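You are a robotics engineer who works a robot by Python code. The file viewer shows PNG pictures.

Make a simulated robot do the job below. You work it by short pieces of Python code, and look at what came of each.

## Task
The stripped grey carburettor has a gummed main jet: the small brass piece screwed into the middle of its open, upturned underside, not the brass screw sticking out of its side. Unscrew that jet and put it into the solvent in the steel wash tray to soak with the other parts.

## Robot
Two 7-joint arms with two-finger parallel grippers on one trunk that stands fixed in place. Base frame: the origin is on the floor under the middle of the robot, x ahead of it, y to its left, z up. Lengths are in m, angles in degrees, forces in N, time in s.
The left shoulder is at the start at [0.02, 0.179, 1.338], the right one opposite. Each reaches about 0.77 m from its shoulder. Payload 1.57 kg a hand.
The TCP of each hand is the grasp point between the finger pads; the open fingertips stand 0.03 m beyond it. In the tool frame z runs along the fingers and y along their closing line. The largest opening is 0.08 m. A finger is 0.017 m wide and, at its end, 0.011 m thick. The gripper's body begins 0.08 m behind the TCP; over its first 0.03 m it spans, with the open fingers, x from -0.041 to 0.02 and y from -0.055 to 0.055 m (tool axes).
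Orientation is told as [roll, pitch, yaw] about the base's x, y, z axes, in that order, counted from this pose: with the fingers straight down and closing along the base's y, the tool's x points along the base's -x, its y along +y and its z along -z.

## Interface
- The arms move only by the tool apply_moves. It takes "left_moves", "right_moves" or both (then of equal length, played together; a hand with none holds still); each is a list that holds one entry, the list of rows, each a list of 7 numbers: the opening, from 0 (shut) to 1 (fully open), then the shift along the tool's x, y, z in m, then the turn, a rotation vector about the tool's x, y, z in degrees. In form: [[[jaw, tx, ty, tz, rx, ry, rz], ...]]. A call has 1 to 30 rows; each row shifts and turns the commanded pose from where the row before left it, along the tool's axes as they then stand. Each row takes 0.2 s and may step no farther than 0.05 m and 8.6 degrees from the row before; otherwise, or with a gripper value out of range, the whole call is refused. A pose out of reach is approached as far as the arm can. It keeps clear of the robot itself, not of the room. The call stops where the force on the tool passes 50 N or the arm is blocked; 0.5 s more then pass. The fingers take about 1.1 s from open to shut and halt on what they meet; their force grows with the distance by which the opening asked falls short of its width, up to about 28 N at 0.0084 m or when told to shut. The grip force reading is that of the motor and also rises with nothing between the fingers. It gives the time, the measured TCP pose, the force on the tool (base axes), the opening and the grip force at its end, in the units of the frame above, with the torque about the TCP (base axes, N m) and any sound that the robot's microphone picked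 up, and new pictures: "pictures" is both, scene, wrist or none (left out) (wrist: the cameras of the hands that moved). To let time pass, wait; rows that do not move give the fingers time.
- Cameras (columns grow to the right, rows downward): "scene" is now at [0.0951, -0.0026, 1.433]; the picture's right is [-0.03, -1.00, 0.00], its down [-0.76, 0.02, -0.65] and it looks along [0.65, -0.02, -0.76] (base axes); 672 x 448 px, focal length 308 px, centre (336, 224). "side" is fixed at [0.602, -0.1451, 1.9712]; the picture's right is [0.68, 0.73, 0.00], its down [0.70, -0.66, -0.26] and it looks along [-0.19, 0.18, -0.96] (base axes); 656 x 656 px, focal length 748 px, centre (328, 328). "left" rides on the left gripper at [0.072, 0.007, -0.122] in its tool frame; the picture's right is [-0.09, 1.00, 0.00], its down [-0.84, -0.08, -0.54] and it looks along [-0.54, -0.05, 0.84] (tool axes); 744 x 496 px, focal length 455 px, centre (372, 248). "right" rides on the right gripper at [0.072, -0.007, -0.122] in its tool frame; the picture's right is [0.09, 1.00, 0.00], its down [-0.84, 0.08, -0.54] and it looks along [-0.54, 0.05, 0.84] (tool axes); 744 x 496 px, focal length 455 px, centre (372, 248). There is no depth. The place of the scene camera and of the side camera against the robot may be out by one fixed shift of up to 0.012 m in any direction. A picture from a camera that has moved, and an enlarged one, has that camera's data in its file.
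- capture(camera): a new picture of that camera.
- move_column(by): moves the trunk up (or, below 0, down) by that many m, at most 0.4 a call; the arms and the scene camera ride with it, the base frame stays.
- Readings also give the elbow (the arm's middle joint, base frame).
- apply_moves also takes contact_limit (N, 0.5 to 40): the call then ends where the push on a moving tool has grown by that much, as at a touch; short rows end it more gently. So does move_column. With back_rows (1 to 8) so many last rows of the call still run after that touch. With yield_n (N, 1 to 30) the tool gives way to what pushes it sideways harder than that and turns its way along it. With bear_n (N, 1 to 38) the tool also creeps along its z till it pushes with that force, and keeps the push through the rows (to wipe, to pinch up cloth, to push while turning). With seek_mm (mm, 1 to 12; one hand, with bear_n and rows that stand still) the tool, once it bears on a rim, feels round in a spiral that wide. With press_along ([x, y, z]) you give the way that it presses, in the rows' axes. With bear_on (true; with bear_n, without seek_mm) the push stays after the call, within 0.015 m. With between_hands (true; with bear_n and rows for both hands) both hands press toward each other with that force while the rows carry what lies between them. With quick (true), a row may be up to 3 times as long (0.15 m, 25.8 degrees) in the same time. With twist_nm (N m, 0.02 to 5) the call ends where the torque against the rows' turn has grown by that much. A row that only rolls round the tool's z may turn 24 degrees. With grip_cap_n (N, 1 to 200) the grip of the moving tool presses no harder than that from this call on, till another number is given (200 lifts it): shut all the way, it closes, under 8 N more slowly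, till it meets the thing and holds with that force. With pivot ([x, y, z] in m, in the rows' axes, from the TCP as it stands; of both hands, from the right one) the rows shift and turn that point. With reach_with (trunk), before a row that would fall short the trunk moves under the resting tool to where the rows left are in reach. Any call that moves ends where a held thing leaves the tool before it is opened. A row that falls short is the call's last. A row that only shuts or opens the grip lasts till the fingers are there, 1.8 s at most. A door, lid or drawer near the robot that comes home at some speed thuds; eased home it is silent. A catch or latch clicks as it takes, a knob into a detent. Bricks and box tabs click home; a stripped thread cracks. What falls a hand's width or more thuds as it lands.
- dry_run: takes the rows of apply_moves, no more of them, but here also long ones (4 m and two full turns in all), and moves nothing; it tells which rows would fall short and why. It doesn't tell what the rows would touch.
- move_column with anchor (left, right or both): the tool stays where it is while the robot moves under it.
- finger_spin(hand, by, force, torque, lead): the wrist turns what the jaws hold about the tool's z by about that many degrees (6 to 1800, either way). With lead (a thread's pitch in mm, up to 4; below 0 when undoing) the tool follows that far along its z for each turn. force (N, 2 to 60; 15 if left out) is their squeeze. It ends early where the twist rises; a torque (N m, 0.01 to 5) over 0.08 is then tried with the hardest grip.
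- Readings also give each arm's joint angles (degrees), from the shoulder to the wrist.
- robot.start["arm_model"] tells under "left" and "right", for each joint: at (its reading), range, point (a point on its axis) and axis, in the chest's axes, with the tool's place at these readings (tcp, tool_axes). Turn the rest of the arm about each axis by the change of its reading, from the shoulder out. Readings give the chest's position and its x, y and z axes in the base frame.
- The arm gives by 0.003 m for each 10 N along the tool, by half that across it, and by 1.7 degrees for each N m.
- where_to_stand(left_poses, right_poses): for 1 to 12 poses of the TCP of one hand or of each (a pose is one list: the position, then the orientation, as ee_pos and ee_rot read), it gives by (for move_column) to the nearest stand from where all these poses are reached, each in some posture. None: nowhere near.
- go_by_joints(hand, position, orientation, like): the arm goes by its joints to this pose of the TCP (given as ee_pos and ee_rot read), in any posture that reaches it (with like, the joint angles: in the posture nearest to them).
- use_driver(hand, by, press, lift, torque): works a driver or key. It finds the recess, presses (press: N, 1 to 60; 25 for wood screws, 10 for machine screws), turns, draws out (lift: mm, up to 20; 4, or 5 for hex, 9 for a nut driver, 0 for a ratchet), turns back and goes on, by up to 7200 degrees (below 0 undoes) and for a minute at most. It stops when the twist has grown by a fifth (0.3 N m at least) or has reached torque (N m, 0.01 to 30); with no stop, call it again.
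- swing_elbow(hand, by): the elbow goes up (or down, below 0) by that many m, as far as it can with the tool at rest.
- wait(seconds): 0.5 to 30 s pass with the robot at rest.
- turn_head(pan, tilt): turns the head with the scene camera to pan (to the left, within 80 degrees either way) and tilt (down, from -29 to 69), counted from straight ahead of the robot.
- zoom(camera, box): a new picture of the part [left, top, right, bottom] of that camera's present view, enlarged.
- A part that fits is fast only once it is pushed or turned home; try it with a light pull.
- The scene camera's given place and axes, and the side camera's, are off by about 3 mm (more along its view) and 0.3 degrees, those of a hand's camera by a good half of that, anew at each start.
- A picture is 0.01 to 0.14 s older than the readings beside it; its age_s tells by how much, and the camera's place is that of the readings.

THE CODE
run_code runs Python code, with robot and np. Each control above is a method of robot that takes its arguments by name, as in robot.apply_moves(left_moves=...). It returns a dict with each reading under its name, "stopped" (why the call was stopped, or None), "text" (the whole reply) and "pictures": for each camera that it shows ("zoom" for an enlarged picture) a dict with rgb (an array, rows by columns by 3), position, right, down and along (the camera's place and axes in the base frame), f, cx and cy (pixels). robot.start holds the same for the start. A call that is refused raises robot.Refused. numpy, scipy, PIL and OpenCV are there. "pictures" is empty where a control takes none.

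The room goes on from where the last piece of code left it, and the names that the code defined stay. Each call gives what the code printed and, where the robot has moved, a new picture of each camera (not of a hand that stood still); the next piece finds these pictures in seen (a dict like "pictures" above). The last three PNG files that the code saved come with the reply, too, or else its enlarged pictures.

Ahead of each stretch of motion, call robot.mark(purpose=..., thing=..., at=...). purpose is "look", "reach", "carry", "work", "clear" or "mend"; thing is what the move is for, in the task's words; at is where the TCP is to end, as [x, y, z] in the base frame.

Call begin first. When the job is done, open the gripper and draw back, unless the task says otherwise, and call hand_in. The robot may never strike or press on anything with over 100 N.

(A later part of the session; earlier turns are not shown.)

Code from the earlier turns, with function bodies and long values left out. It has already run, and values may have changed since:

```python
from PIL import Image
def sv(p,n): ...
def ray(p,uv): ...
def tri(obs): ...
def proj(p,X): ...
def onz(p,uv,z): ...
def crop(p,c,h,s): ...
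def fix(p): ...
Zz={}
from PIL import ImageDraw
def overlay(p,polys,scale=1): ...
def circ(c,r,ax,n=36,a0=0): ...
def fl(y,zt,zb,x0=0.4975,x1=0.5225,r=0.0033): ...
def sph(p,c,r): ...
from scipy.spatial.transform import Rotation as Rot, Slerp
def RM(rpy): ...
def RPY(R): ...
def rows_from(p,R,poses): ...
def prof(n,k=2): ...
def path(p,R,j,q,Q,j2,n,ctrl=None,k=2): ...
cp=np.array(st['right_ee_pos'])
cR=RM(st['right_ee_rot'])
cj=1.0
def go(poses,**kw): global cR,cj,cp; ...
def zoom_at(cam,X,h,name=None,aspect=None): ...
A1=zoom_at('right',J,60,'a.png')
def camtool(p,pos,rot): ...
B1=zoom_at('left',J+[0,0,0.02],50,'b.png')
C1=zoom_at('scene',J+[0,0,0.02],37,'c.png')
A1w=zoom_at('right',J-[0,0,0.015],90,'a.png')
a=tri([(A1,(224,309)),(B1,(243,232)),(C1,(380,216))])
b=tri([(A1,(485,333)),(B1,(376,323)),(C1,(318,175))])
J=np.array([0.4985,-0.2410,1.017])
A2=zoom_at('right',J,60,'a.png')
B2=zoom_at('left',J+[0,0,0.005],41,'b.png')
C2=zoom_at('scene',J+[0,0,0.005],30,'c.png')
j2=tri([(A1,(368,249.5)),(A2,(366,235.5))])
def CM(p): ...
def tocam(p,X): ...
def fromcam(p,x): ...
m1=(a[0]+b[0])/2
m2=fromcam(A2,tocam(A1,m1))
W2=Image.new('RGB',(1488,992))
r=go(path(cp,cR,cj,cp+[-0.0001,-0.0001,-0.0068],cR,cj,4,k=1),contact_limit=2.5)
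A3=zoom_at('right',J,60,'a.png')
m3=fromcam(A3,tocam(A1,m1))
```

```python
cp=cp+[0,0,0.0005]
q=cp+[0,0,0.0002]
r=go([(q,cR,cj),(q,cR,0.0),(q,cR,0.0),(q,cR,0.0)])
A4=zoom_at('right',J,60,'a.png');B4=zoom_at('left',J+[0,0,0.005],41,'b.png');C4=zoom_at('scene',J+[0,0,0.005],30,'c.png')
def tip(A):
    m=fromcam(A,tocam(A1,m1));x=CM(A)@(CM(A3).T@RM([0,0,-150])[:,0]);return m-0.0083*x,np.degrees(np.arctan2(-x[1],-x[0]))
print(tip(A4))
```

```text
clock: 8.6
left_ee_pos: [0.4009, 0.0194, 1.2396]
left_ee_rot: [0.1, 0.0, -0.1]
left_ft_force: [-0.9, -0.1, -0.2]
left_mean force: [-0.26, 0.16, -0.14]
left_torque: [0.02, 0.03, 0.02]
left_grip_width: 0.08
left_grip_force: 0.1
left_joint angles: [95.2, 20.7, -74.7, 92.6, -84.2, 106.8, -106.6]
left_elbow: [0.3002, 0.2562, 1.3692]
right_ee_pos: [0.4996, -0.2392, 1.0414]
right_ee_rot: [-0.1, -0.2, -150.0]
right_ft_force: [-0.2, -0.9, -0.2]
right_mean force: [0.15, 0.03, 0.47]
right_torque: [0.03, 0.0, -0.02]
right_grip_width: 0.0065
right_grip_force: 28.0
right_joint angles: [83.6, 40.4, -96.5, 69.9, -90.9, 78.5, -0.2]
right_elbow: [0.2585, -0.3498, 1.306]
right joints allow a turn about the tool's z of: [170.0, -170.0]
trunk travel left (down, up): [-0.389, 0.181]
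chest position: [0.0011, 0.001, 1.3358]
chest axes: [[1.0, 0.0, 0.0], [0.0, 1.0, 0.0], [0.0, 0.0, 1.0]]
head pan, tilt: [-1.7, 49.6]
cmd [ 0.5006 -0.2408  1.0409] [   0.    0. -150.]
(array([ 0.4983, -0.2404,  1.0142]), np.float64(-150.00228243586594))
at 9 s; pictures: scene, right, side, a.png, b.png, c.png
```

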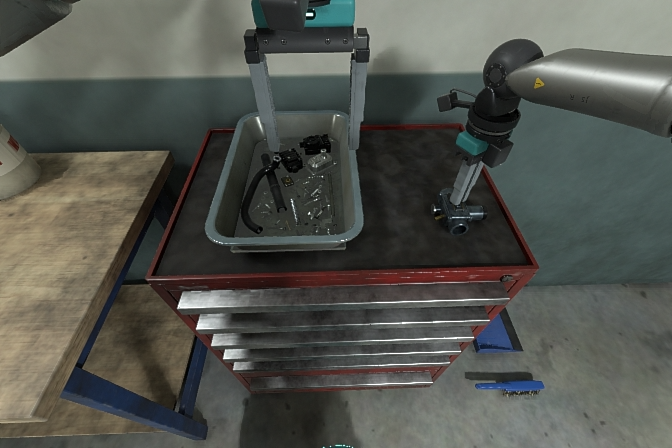

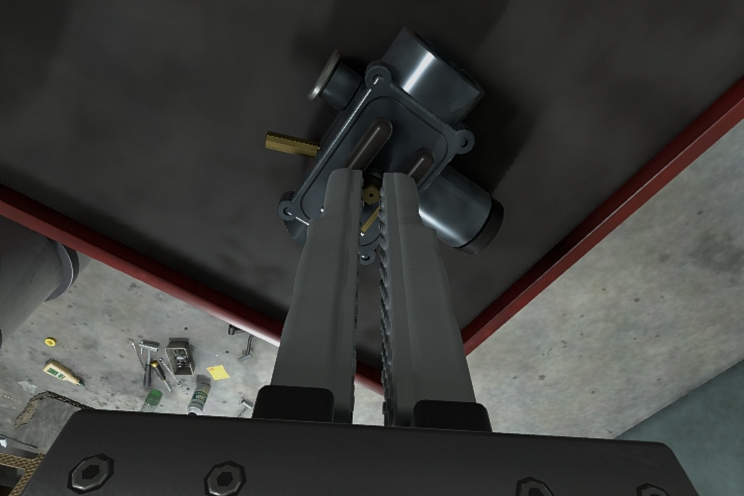

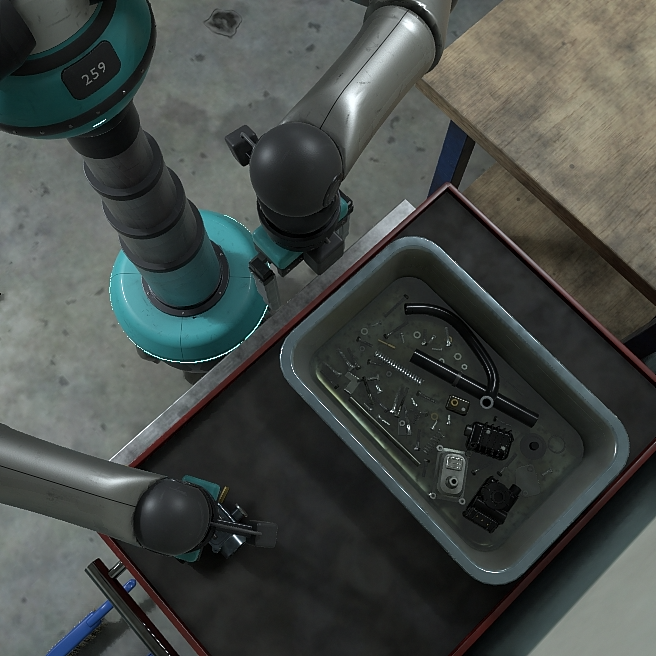

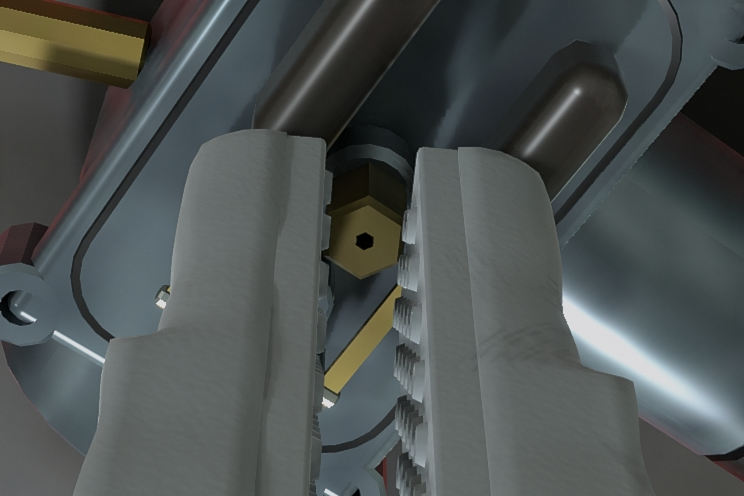

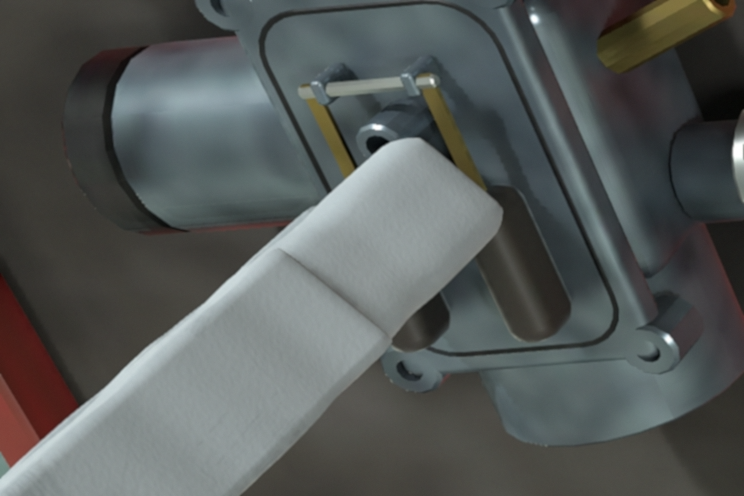

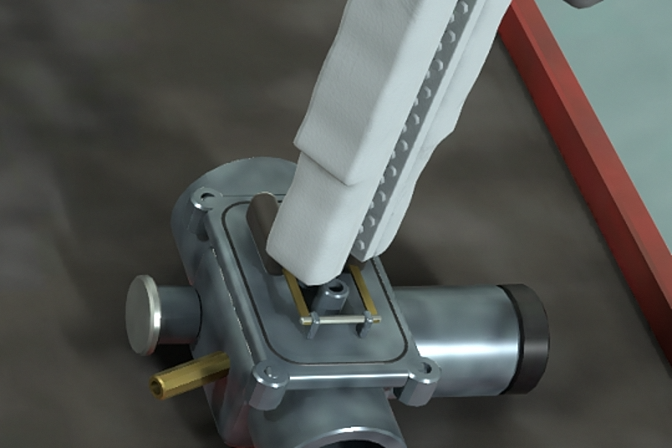

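```python
robot.mark(purpose='work',thing='main jet',at=[0.4996,-0.2402,1.046])
q=cp+[0,0,0.0001]
r=go([(q,RM([0,0,y]),0.0) for y in (-148,-145,-142,-139,-136)])
A5=zoom_at('right',J,60,'a.png');B5=zoom_at('left',J+[0,0,0.005],41,'b.png');C5=zoom_at('scene',J+[0,0,0.005],30,'c.png')
print(tip(A5))
```

```text
clock: 9.9
left_ee_pos: [0.4009, 0.0194, 1.2396]
left_ee_rot: [0.1, 0.0, -0.1]
left_ft_force: [0.6, -0.3, -0.4]
left_torque: [0.0, 0.0, 0.0]
left_grip_width: 0.08
left_grip_force: 0.1
left_joint angles: [95.2, 20.7, -74.7, 92.6, -84.2, 106.8, -106.6]
left_elbow: [0.3002, 0.2562, 1.3692]
right_ee_pos: [0.4996, -0.2392, 1.0414]
right_ee_rot: [0.0, -0.2, -136.2]
right_ft_force: [0.2, -0.4, 0.0]
right_torque: [-0.02, 0.01, -0.04]
right_grip_width: 0.0065
right_grip_force: 27.9
right_joint angles: [83.5, 40.4, -96.3, 70.0, -91.1, 78.6, -13.9]
right_elbow: [0.2599, -0.3458, 1.307]
right joints allow a turn about the tool's z of: [180.0, -150.0]
trunk travel left (down, up): [-0.389, 0.181]
chest position: [0.0011, 0.001, 1.3358]
chest axes: [[1.0, 0.0, 0.0], [0.0, 1.0, 0.0], [0.0, 0.0, 1.0]]
head pan, tilt: [-1.7, 49.6]
cmd [ 0.5006 -0.2408  1.041 ] [   0.    0. -136.]
(array([ 0.4989, -0.2396,  1.0148]), np.float64(-136.22339462901337))
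at 10 s; pictures: scene, right, side, a.png, b.png, c.png
```

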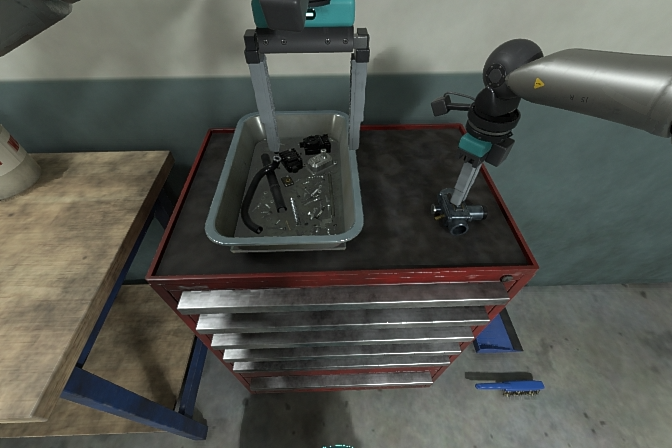

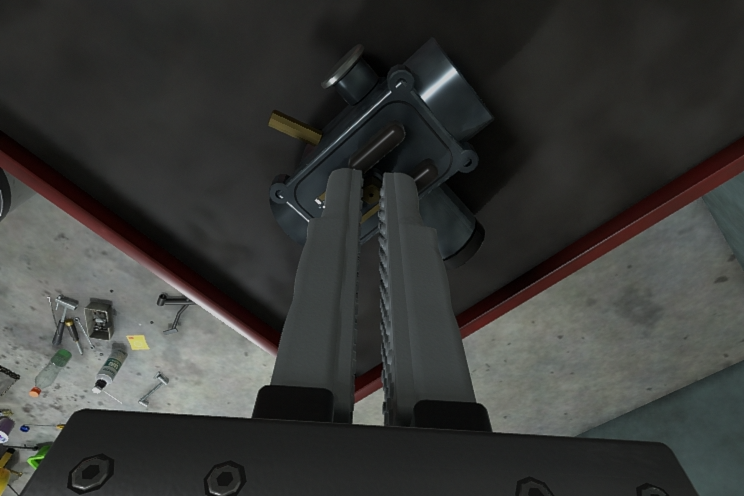

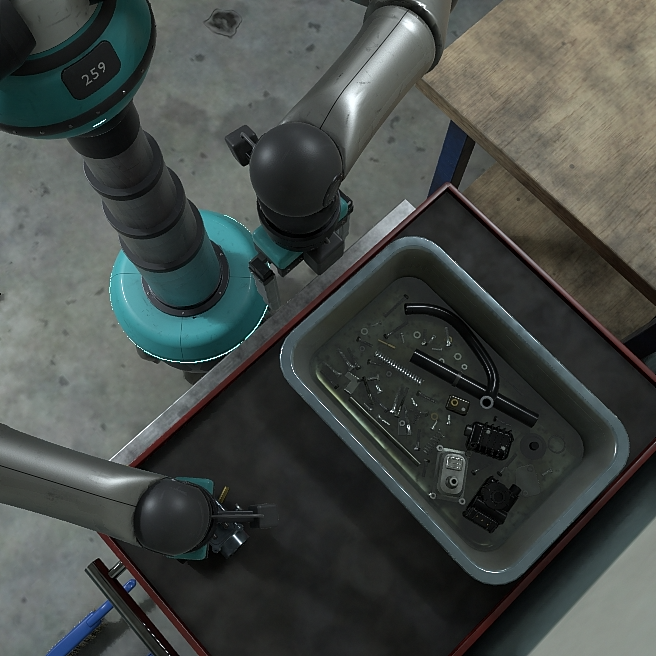

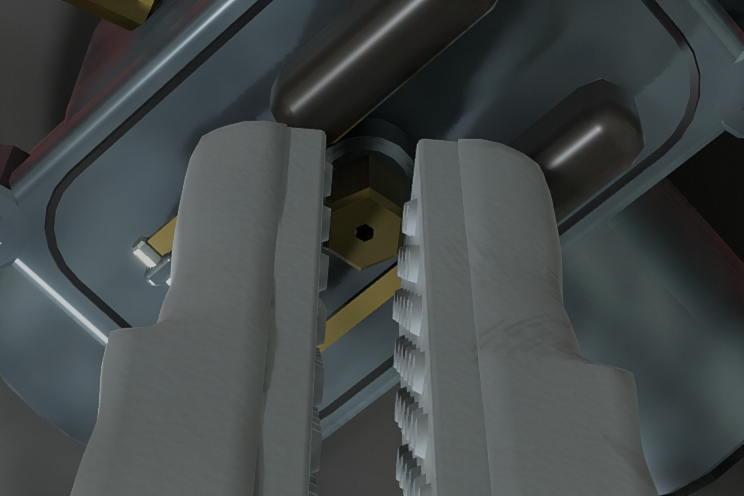

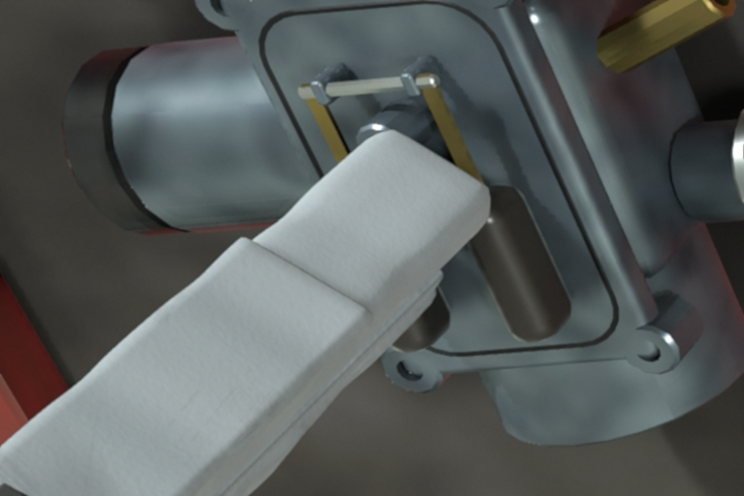

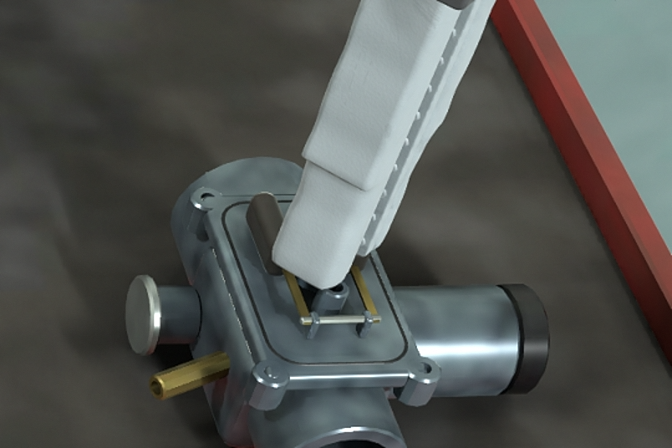

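```python
r=robot.finger_spin(hand='right',by=-360,force=20,lead=-0.7)
print(r['text'])
A6=zoom_at('right',J,60,'a.png');B6=zoom_at('left',J+[0,0,0.005],41,'b.png');C6=zoom_at('scene',J+[0,0,0.005],30,'c.png')
print(tip(A6))
```

```text
clock: 27.5
left_ee_pos: [0.4009, 0.0193, 1.2396]
left_ee_rot: [0.1, 0.0, -0.1]
left_ft_force: [0.5, -0.2, -0.1]
left_mean force: [0.01, 0.15, -0.05]
left_torque: [0.0, -0.02, 0.0]
left_grip_width: 0.08
left_grip_force: 0.0
left_joint angles: [95.2, 20.7, -74.7, 92.6, -84.2, 106.8, -106.6]
left_elbow: [0.3002, 0.2562, 1.3692]
right_ee_pos: [0.4992, -0.2399, 1.0423]
right_ee_rot: [0.1, 0.5, -136.0]
right_ft_force: [-0.3, 0.6, 0.0]
right_mean force: [0.07, -0.05, -0.93]
right_torque: [0.04, -0.02, 0.0]
right_grip_width: 0.0137
right_grip_force: 0.0
right_joint angles: [77.5, 41.0, -85.3, 70.8, -97.8, 83.2, -14.2]
right_elbow: [0.2559, -0.3472, 1.2885]
trunk travel left (down, up): [-0.389, 0.181]
chest position: [0.0011, 0.0009, 1.3359]
chest axes: [[1.0, 0.0, 0.0], [0.0, 1.0, 0.0001], [0.0, -0.0001, 1.0]]
head pan, tilt: [-1.7, 49.6]
fingers rolled: -360.0
strokes: 4
(array([ 0.4975, -0.2399,  1.0157]), np.float64(-136.07304366944635))
at 28 s; pictures: scene, right, side, a.png, b.png, c.png
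```

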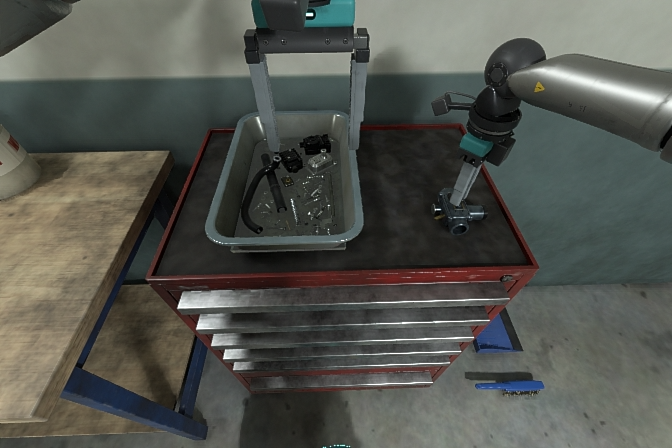

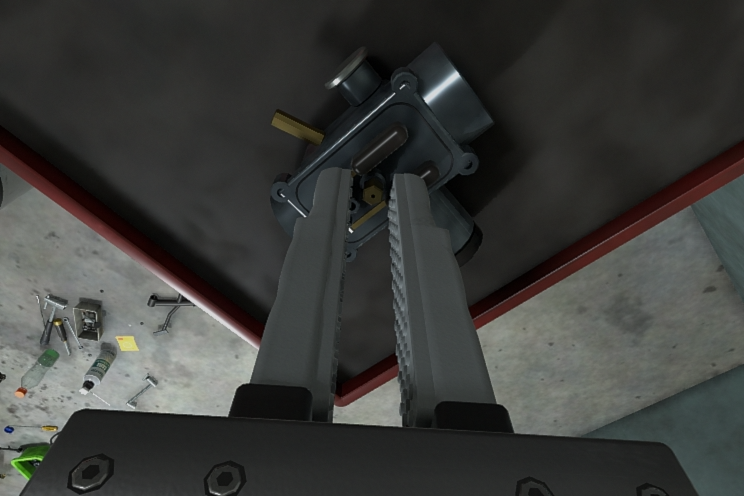

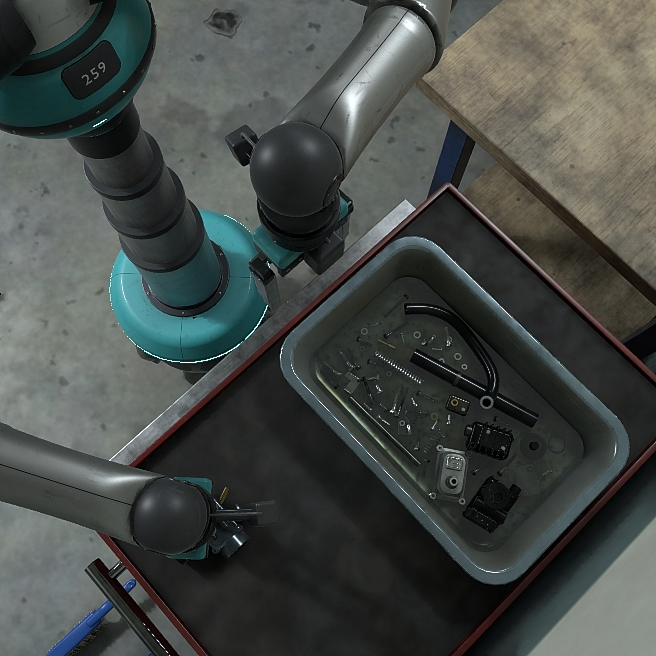

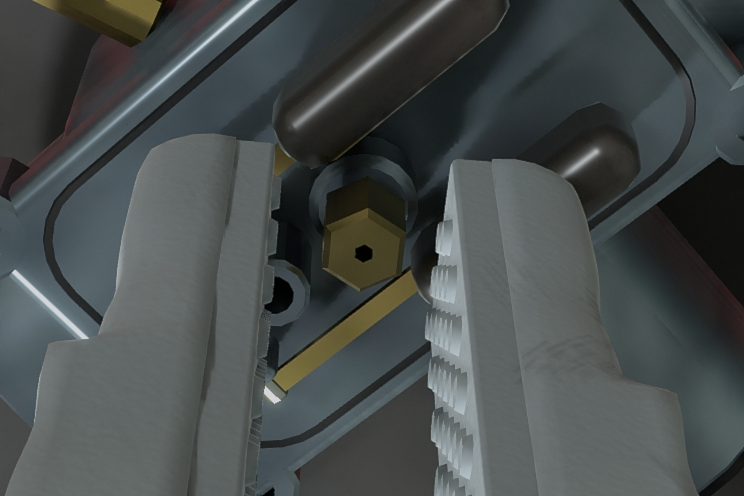

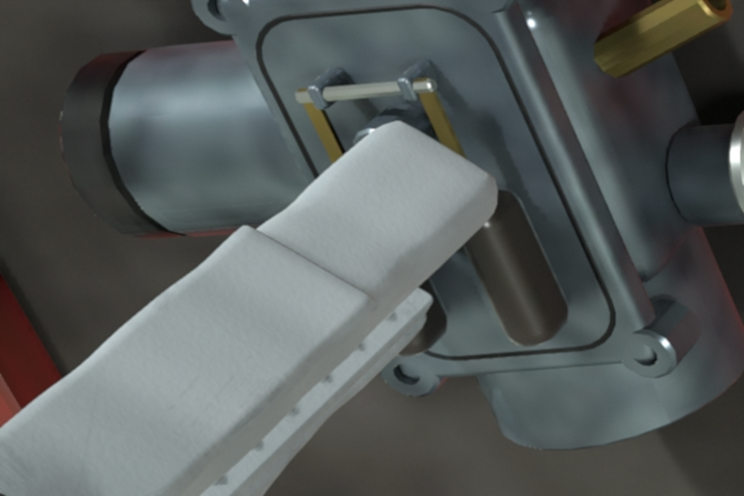

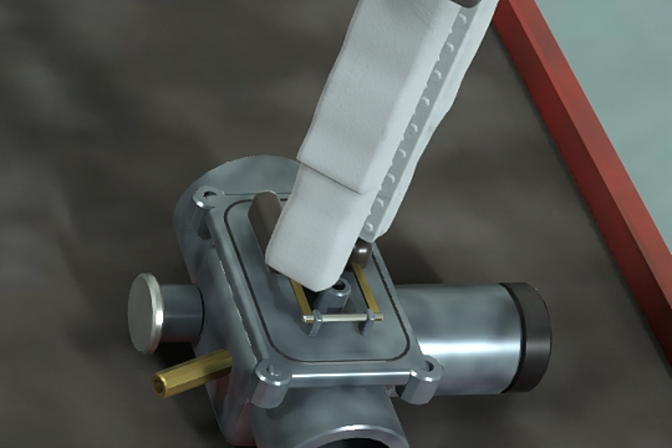

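```python
r=robot.finger_spin(hand='right',by=-720,force=20,lead=-0.55)
print(r['text'])
A7=zoom_at('right',J,60,'a.png');B7=zoom_at('left',J+[0,0,0.005],41,'b.png');C7=zoom_at('scene',J+[0,0,0.005],30,'c.png')
print(tip(A7))
```

```text
clock: 46.3
left_ee_pos: [0.4009, 0.0194, 1.2396]
left_ee_rot: [0.1, 0.0, -0.1]
left_ft_force: [0.7, 0.7, -0.6]
left_torque: [-0.01, -0.02, 0.02]
left_grip_width: 0.08
left_grip_force: 0.1
left_joint angles: [95.2, 20.7, -74.7, 92.6, -84.2, 106.8, -106.6]
left_elbow: [0.3002, 0.2562, 1.3692]
right_ee_pos: [0.4997, -0.2407, 1.0469]
right_ee_rot: [0.3, 0.2, -5.8]
right_ft_force: [-0.3, -0.7, 0.0]
right_torque: [0.0, 0.0, 0.01]
right_grip_width: 0.006
right_grip_force: 17.8
right_joint angles: [77.3, 40.8, -83.8, 70.5, -98.1, 84.8, -144.7]
right_elbow: [0.2545, -0.3458, 1.2861]
trunk travel left (down, up): [-0.389, 0.181]
chest position: [0.0011, 0.001, 1.3358]
chest axes: [[1.0, 0.0, 0.0], [0.0, 1.0, 0.0], [0.0, 0.0, 1.0]]
head pan, tilt: [-1.7, 49.6]
fingers rolled: -490.0
strokes: 4
stopped: it has come off its thread and is still held
(array([ 0.4983, -0.2403,  1.0213]), np.float64(-5.909218696368716))
at 46 s; pictures: scene, right, side, a.png, b.png, c.png
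```

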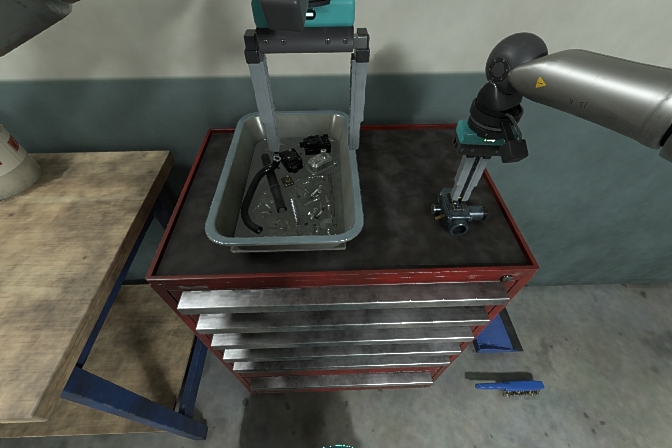

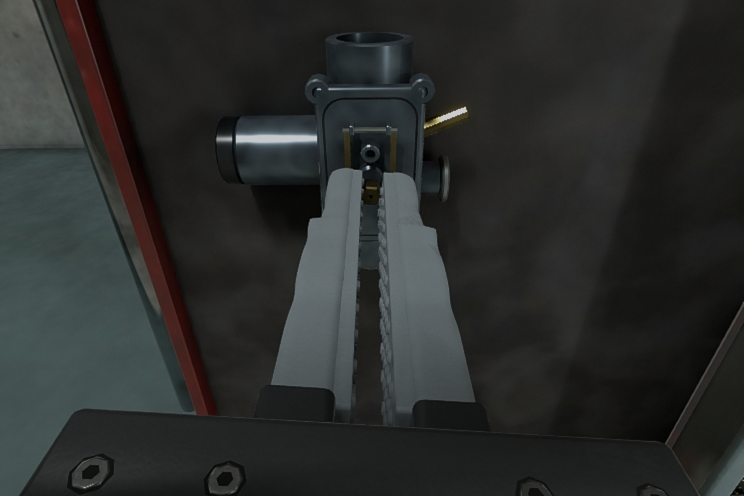

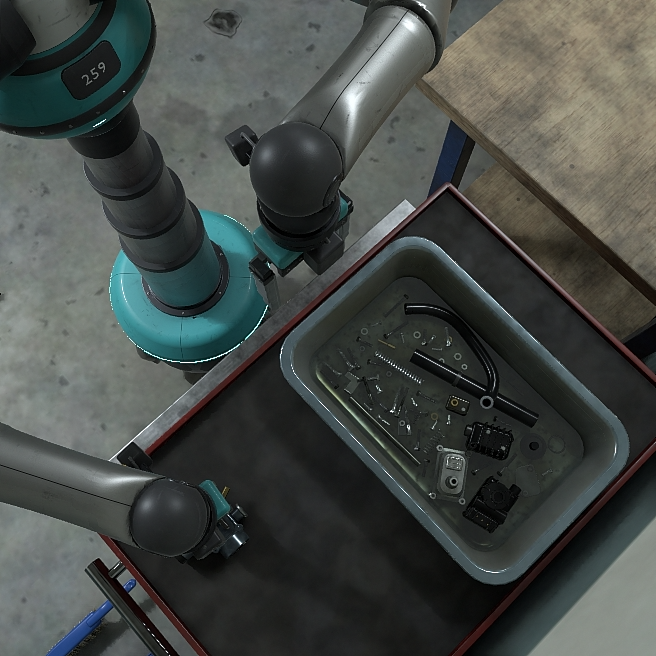

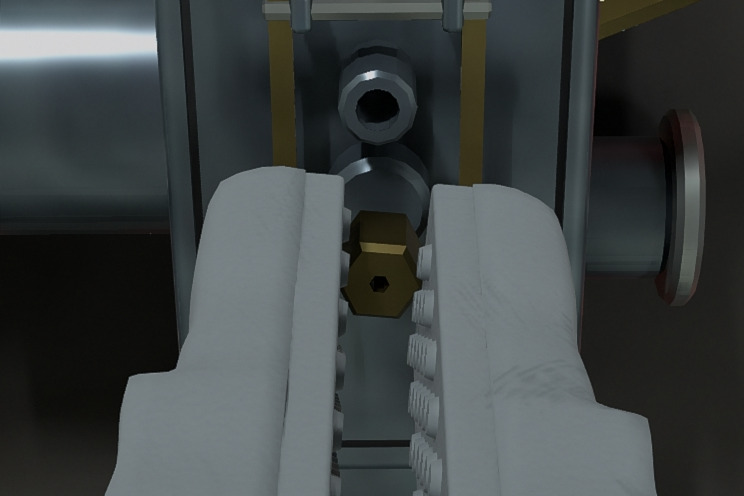

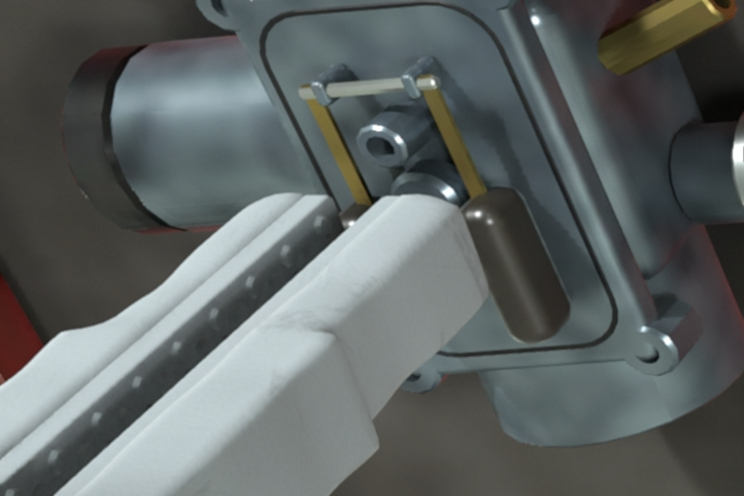

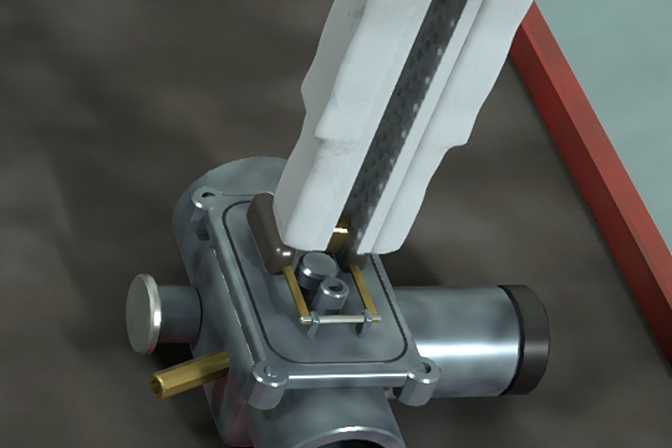

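```python
import cv2
def rect(p,z,x0=0.38,x1=0.82,y0=-0.08,y1=0.24,s=2000):
    xs=np.arange(x1,x0,-1/s);ys=np.arange(y1,y0,-1/s)
    X,Y=np.meshgrid(xs,ys,indexing='ij');P=np.stack([X,Y,np.full_like(X,z)],-1)-p['position']
    d=P@p['along'];u=p['cx']+p['f']*(P@p['right'])/d;v=p['cy']+p['f']*(P@p['down'])/d
    im=cv2.remap(p['rgb'].astype(np.uint8),u.astype(np.float32),v.astype(np.float32),cv2.INTER_CUBIC)
    im=Image.fromarray(im);dr=ImageDraw.Draw(im)
    for x in np.arange(0.4,0.81,0.05):
        dr.text((2,(x1-x)*s),f'{x:.2f}',fill='yellow')
        for y in np.arange(-0.05,0.21,0.05):
            u,v=(y1-y)*s,(x1-x)*s;dr.ellipse([u-1.5,v-1.5,u+1.5,v+1.5],fill='red')
    for y in np.arange(-0.05,0.21,0.05): dr.text(((y1-y)*s,2),f'{y:.2f}',fill='yellow')
    return im
W=Image.new('RGB',(1920,880))
for i,k in enumerate(['side','scene','left']): W.paste(rect(Zz[k],0.972),(640*i,0))
W.save('ov.png')
for z in [0.965,0.975,0.985,0.995,1.005]:
    print(z,'left edge',onz(Zz['side'],(450,262),z),onz(Zz['scene'],(235,215),z),onz(Zz['left'],(516,130),z),'far edge',onz(Zz['side'],(500,487),z),onz(Zz['scene'],(350,103),z),onz(Zz['left'],(390,437),z))
```

```text
0.965 left edge [0.638  0.1912 0.965 ] [0.628  0.1787 0.965 ] [0.4844 0.1875 0.965 ] far edge [0.7778 0.0947 0.965 ] [0.7844 0.0947 0.965 ] [0.7852 0.1087 0.965 ]
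0.975 left edge [0.6377 0.1878 0.975 ] [0.6165 0.1747 0.975 ] [0.4804 0.1834 0.975 ] far edge [0.776  0.0923 0.975 ] [0.7695 0.0926 0.975 ] [0.7737 0.1066 0.975 ]
0.985 left edge [0.6374 0.1844 0.985 ] [0.605  0.1708 0.985 ] [0.4765 0.1792 0.985 ] far edge [0.7743 0.0899 0.985 ] [0.7545 0.0905 0.985 ] [0.7622 0.1045 0.985 ]
0.995 left edge [0.637  0.1811 0.995 ] [0.5935 0.1668 0.995 ] [0.4726 0.1751 0.995 ] far edge [0.7726 0.0874 0.995 ] [0.7396 0.0883 0.995 ] [0.7507 0.1023 0.995 ]
1.005 left edge [0.6367 0.1777 1.005 ] [0.5819 0.1629 1.005 ] [0.4686 0.171  1.005 ] far edge [0.7709 0.085  1.005 ] [0.7246 0.0862 1.005 ] [0.7392 0.1002 1.005 ]
at 46 s; pictures: ov.png
```

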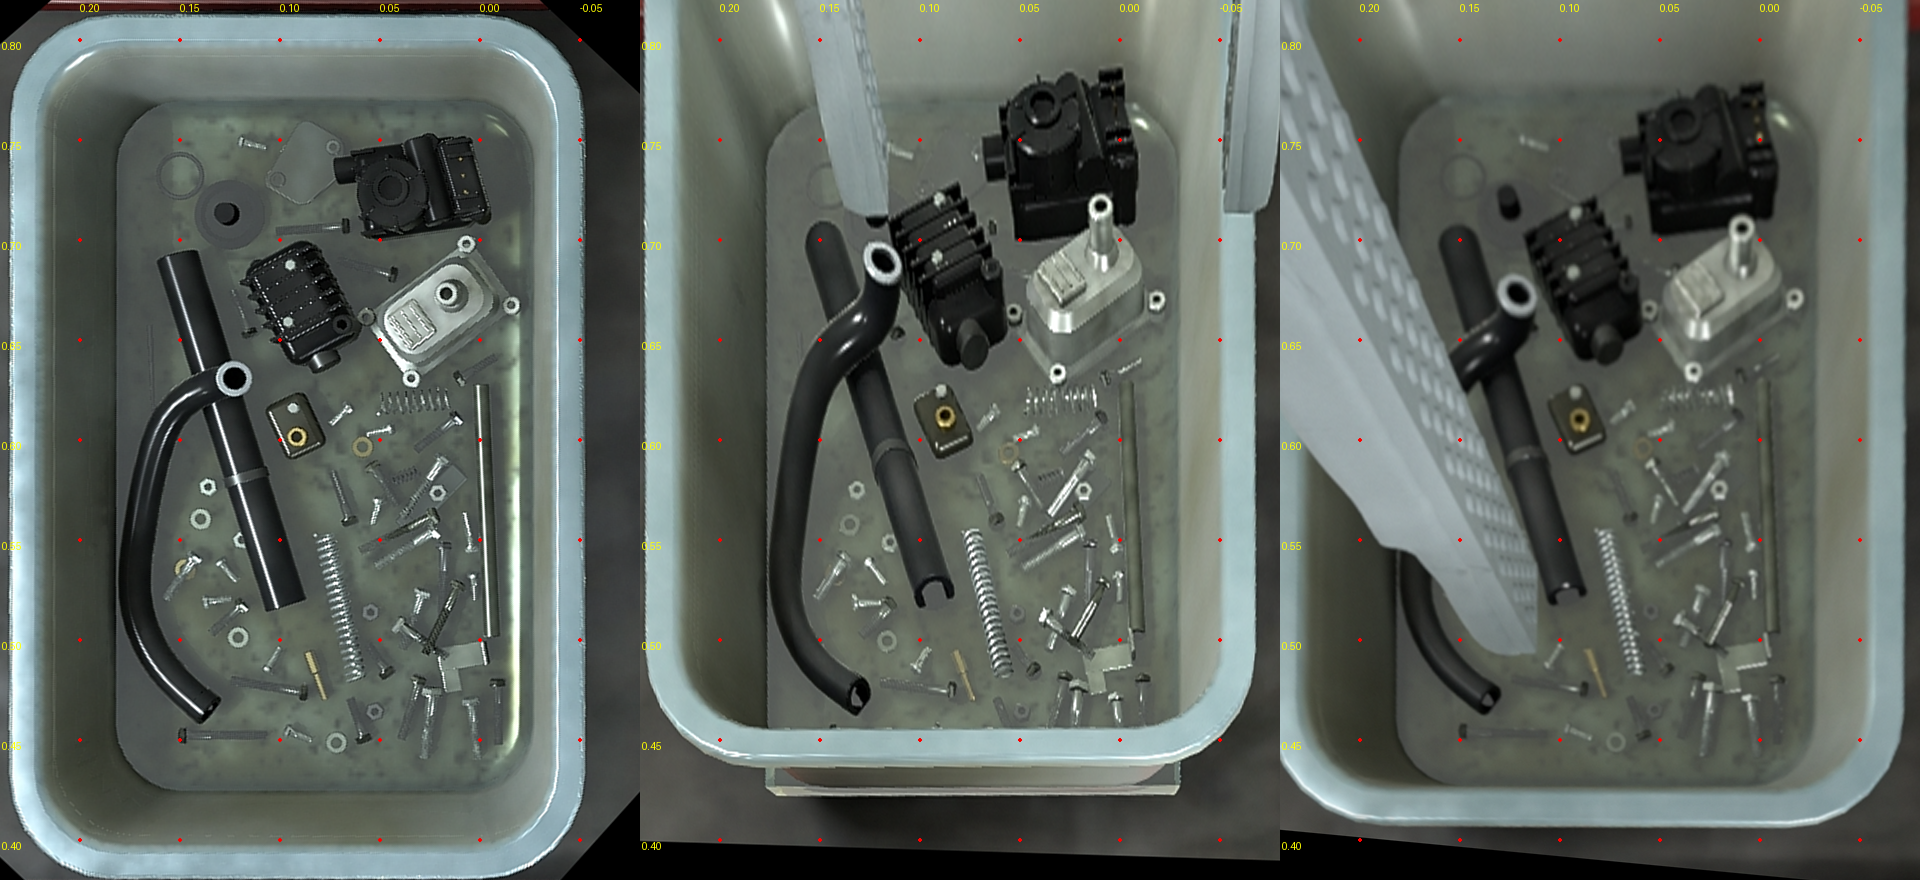

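```python
T1=zoom_at('side',[0.55,0.06,0.968],60);T2=zoom_at('left',[0.55,0.06,0.968],75)
W=Image.new('RGB',(1440,900))
for i,p in enumerate([T1,T2]): W.paste(rect(p,0.968,0.475,0.625,0.0,0.12,6000),(720*i,0))
W.save('ov.png')
cp=np.array([0.4995,-0.2405,1.0475]);cR=RM([0,0,-6]);cj=0.0
for q,rpy in [([0.527,0.047,0.977],[0,15,-90]),([0.527,0.047,0.977],[0,20,-90]),([0.527,0.047,0.977],[0,25,-90]),([0.527,0.047,0.977],[15,0,0]),([0.527,0.047,0.977],[20,0,0]),([0.527,0.047,0.977],[20,-10,0]),([0.575,0.088,0.977],[20,-20,0]),([0.575,0.088,0.977],[25,-15,0])]:
    Q=RM(rpy);t=np.array(q)-0.027*Q[:,2]
    rr=rows_from(cp,cR,[(cp+[0,0,0.05],cR,0),(t+[0,-0.02,0.08],Q,0),(t,Q,0)])
    d=robot.dry_run(right_moves=[rr]);print(q,rpy,Q[:,2],d['text'])
print(d.keys())
```

```text
[0.527, 0.047, 0.977] [0, 15, -90] [-0.      0.2588 -0.9659] every row is in reach
[0.527, 0.047, 0.977] [0, 20, -90] [-0.      0.342  -0.9397] every row is in reach
[0.527, 0.047, 0.977] [0, 25, -90] [-0.      0.4226 -0.9063] every row is in reach
[0.527, 0.047, 0.977] [15, 0, 0] [ 0.      0.2588 -0.9659] every row is in reach
[0.527, 0.047, 0.977] [20, 0, 0] [ 0.      0.342  -0.9397] every row is in reach
[0.527, 0.047, 0.977] [20, -10, 0] [ 0.1632  0.342  -0.9254] every row is in reach
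[0.575, 0.088, 0.977] [20, -20, 0] [ 0.3214  0.342  -0.883 ] every row is in reach
[0.575, 0.088, 0.977] [25, -15, 0] [ 0.2346  0.4226 -0.8754] every row is in reach
dict_keys(['stopped', 'text', 'every row is in reach', 'pictures'])
at 46 s; pictures: scene, side, ov.png
```

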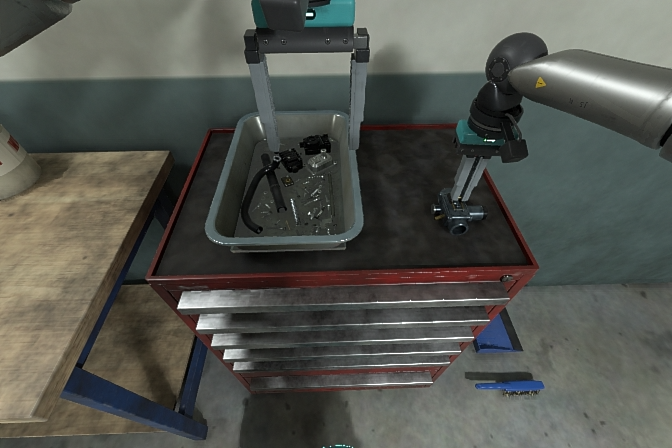

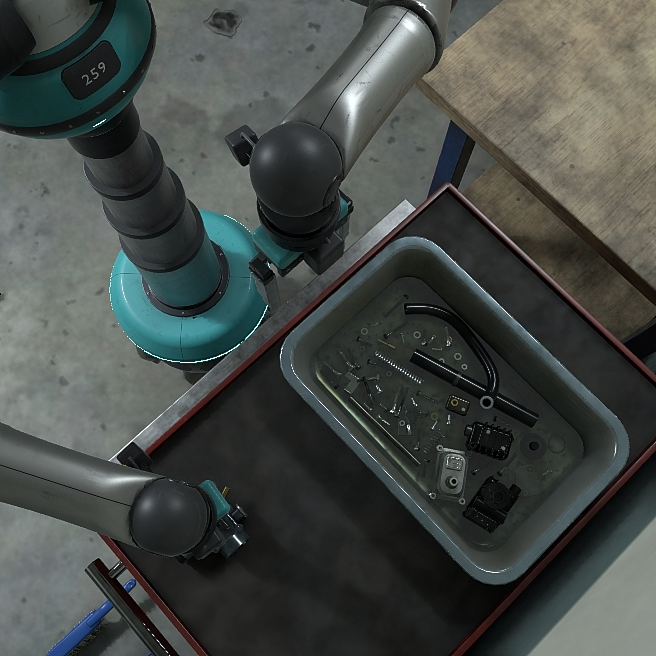

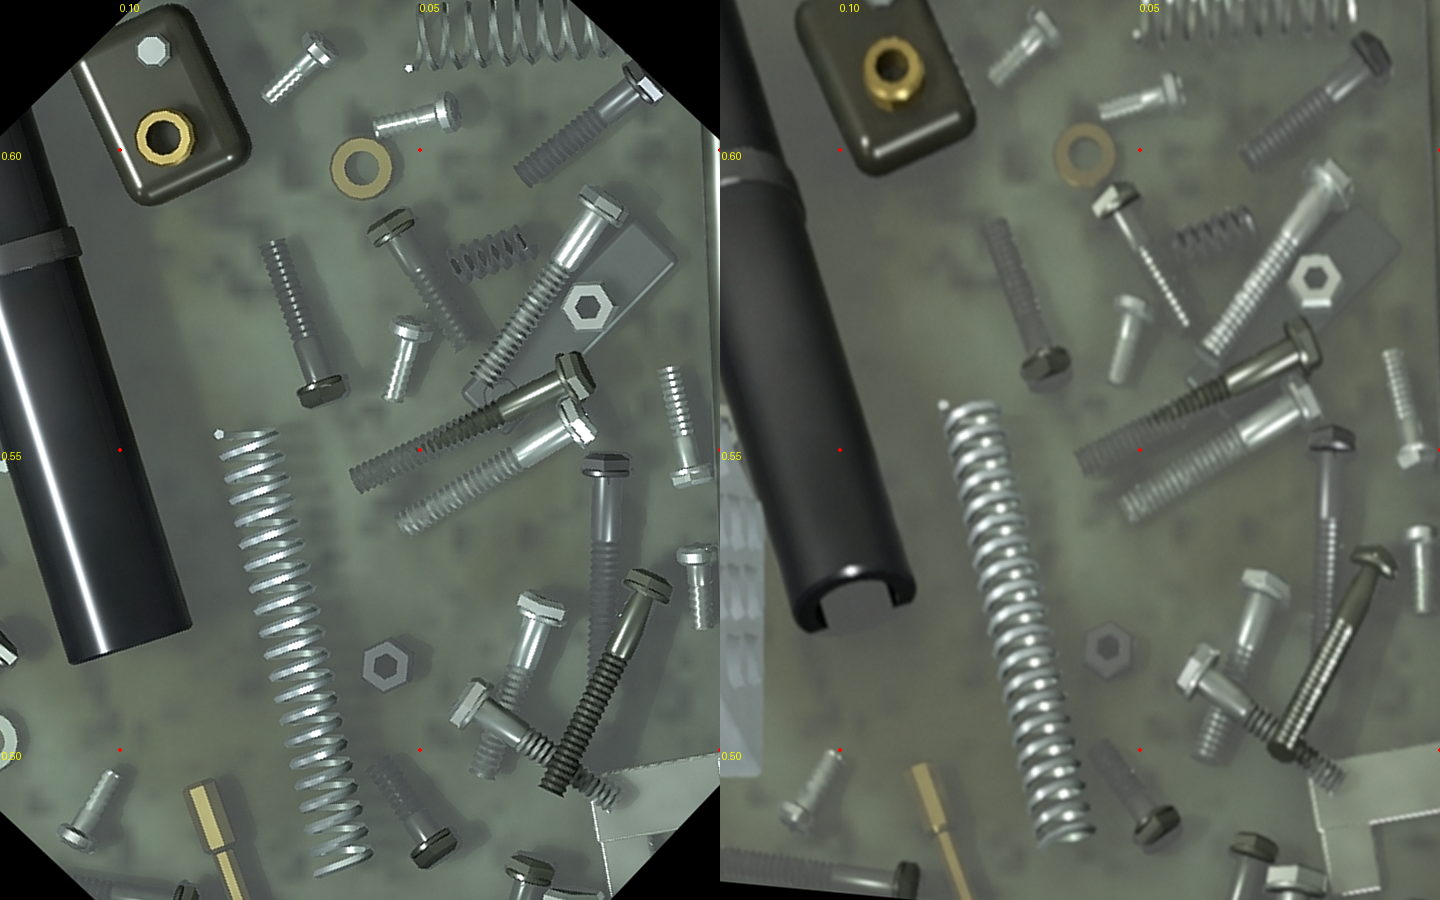

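```python
from scipy.interpolate import CubicSpline
Q=Rot.from_euler('x',18,degrees=True).as_matrix()@RM([0,0,-60])
t0=cp+0.027*cR[:,2]
wp=np.array([t0,t0+[0,0.002,0.02],[0.506,-0.195,1.066],[0.521,-0.08,1.074],[0.527,0.01,1.048],[0.528,0.042,1.003]])
d=np.r_[0,np.cumsum(np.linalg.norm(np.diff(wp,axis=0),axis=1))];cs=CubicSpline(d/d[-1],wp,bc_type='natural')
rv=Rot.from_matrix(cR.T@Q).as_rotvec();poses=[]
for s in prof(18,3):
    u=np.clip((s-0.03)/0.9,0,1);Rr=cR@Rot.from_rotvec(rv*u).as_matrix()
    poses.append((cs(s)-0.027*Rr[:,2],Rr,0.0));print(cs(s),RPY(Rr))
rr=rows_from(cp,cR,poses);dd=robot.dry_run(right_moves=[rr]);print(dd['text'])
if 'every row' in dd['text']:
    robot.mark(purpose='carry',thing='main jet',at=[float(v) for v in np.array([0.528,0.048,0.980])-0.027*Q[:,2]])
    r=go(poses,grip_cap_n=18)
    A8=zoom_at('right',cp+0.035*cR[:,2],70,'a.png');B8=zoom_at('left',[0.528,0.046,0.985],50,'b.png');C8=zoom_at('scene',[0.528,0.046,0.985],37,'c.png')
    print(tip(A8))
```

```text
[ 0.4994 -0.2405  1.0264] [ 0.  0. -6.]
[ 0.4994 -0.2394  1.0376] [ 0.3458  0.2297 -7.1891]
[ 0.5005 -0.2314  1.0506] [  1.1887   0.8348 -10.1559]
[ 0.5035 -0.211   1.0614] [  2.2621   1.7078 -14.0983]
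[ 0.5072 -0.187   1.0679] [  3.2735   2.6523 -18.0261]
[ 0.5107 -0.1641  1.0721] [  4.2187   3.6638 -21.9403]
[ 0.5138 -0.1421  1.0745] [  5.0937   4.7373 -25.8424]
[ 0.5166 -0.1206  1.0754] [  5.8947   5.8675 -29.7346]
[ 0.5191 -0.0989  1.0751] [  6.6185   7.0493 -33.6194]
[ 0.5213 -0.0766  1.0738] [  7.2617   8.277  -37.4999]
[ 0.5232 -0.0534  1.0714] [  7.8214   9.5451 -41.3794]
[ 0.5248 -0.0304  1.0672] [  8.2947  10.8476 -45.2619]
[ 0.5261 -0.0091  1.0599] [  8.6789  12.1788 -49.1514]
[0.527  0.0094 1.0485] [  8.9715  13.5324 -53.0526]
[0.5275 0.0241 1.0324] [  9.1698  14.9024 -56.9701]
[0.5278 0.0334 1.0182] [  9.2276  15.5225 -58.7397]
[0.5279 0.0392 1.0081] [  9.2276  15.5225 -58.7397]
[0.528 0.042 1.003] [  9.2276  15.5225 -58.7397]
every row is in reach
clock: 50.4
left_ee_pos: [0.4009, 0.0194, 1.2396]
left_ee_rot: [0.1, 0.0, -0.1]
left_ft_force: [0.5, 0.3, 0.4]
left_torque: [-0.02, -0.01, -0.02]
left_grip_width: 0.08
left_grip_force: 0.0
left_joint angles: [95.2, 20.6, -74.7, 92.6, -84.2, 106.8, -106.6]
left_elbow: [0.3002, 0.2562, 1.3692]
right_ee_pos: [0.5268, 0.0343, 1.0297]
right_ee_rot: [9.4, 15.8, -58.5]
right_ft_force: [-0.1, -0.3, -0.8]
right_torque: [-0.03, -0.02, 0.03]
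right_grip_width: 0.006
right_grip_force: 16.9
right_joint angles: [73.8, 5.2, -78.7, 44.9, -93.4, 74.1, -84.0]
right_elbow: [0.3036, -0.1769, 1.26]
right joints allow a turn about the tool's z of: [250.0, -80.0]
trunk travel left (down, up): [-0.389, 0.181]
chest position: [0.0011, 0.001, 1.3359]
chest axes: [[1.0, 0.0, 0.0], [0.0, 1.0, 0.0], [0.0, 0.0, 1.0]]
head pan, tilt: [-1.7, 49.6]
cmd [0.528  0.0337 1.0287] [  9.2276  15.5225 -58.7397]
(array([0.5261, 0.0425, 1.0047]), np.float64(-58.63652521244111))
at 50 s; pictures: scene, right, side, a.png, b.png, c.png
```

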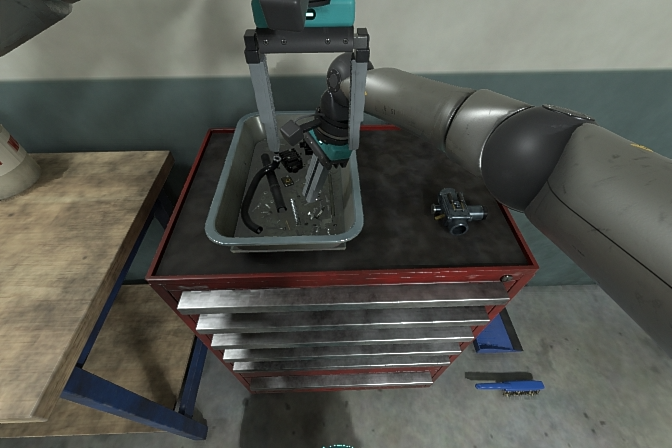

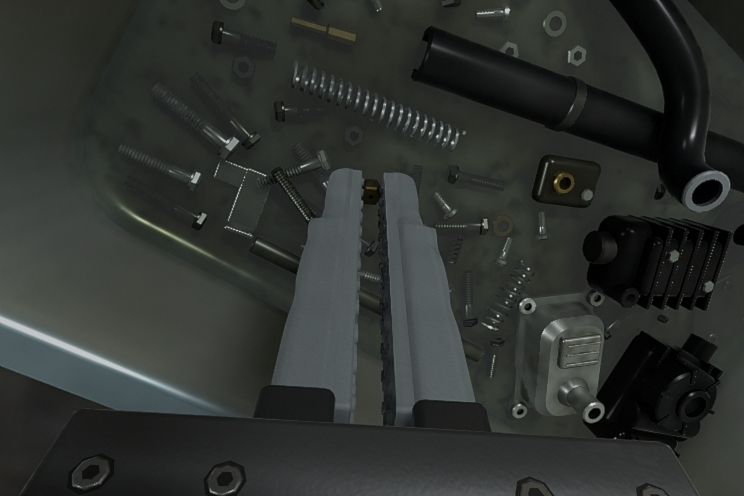

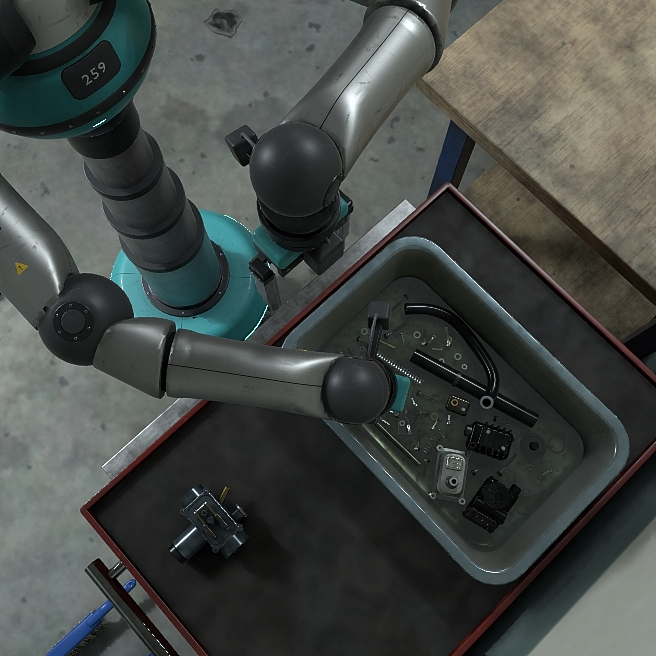

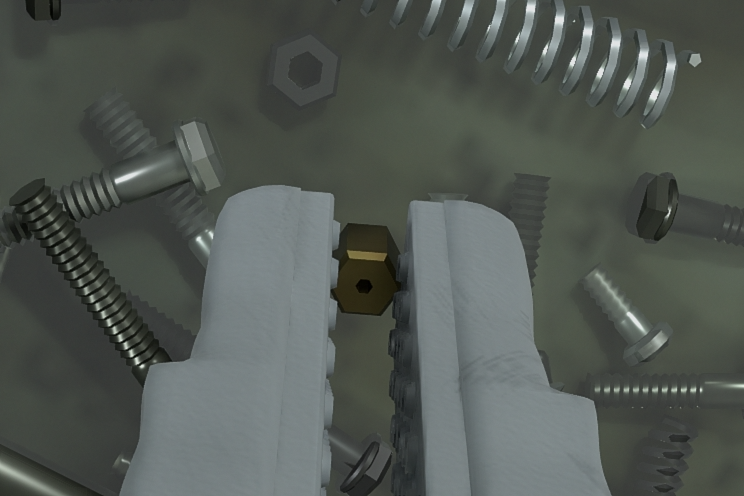

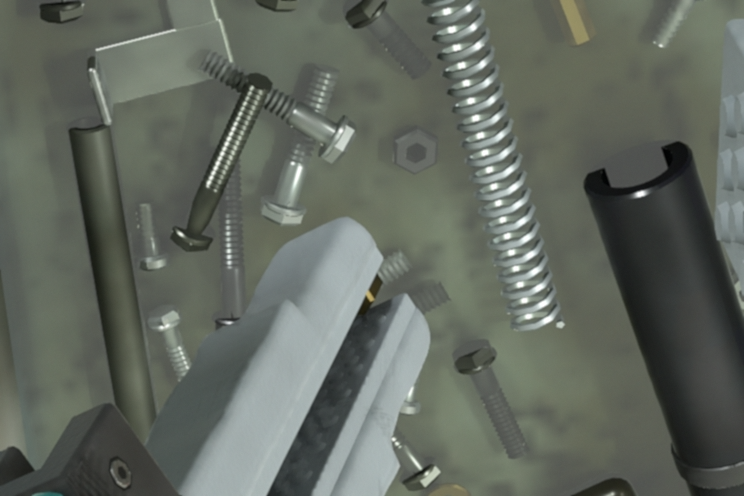

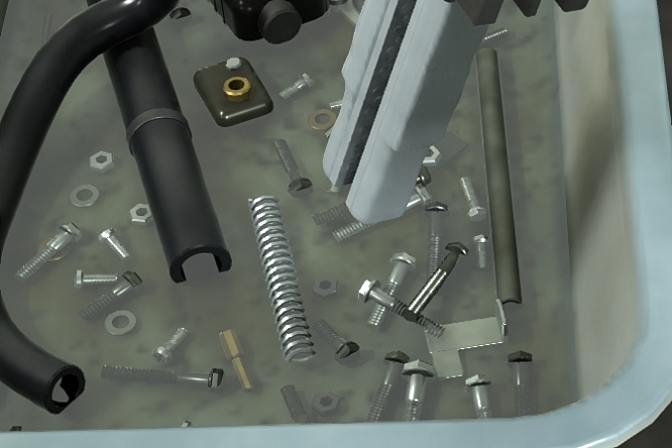

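```python
print('nut',tri([(A8,(305,71)),(B8,(415,151)),(C8,(325,286))]),tri([(A8,(305,71)),(B8,(415,151))]))
print('spring end',tri([(A8,(694,60)),(B8,(561,324)),(C8,(250,199))]))
print('bolt head',tri([(A8,(200,157)),(B8,(338,140)),(C8,(366,290))]))
print('bolt end',tri([(A8,(448,194)),(B8,(404,260)),(C8,(336,236))]),tri([(A8,(532,177)),(B8,(445,292)),(C8,(315,220))]))
print('head2',tri([(B8,(283,212)),(C8,(405,259))]))
print('jet top',onz(A8,(363.5,286),1.0075))
```

```text
nut (array([0.5162, 0.0545, 0.9683]), array([2.1, 0.8, 2.8])) (array([0.5155, 0.0558, 0.9704]), array([0.7, 0.7]))
spring end (array([0.5547, 0.0816, 0.9717]), array([2.3, 1. , 3.2]))
bolt head (array([0.5107, 0.04  , 0.9718]), array([1.6, 0.8, 2.1]))
bolt end (array([0.5397, 0.0518, 0.9675]), array([2.3, 0.8, 2.8])) (array([0.5475, 0.0594, 0.9677]), array([2.3, 1. , 3. ]))
head2 (array([0.5276, 0.0275, 0.968 ]), array([1.9, 1.9]))
jet top [0.5259 0.0414 1.0075]
at 50 s; pictures: none, as the robot has not moved
```

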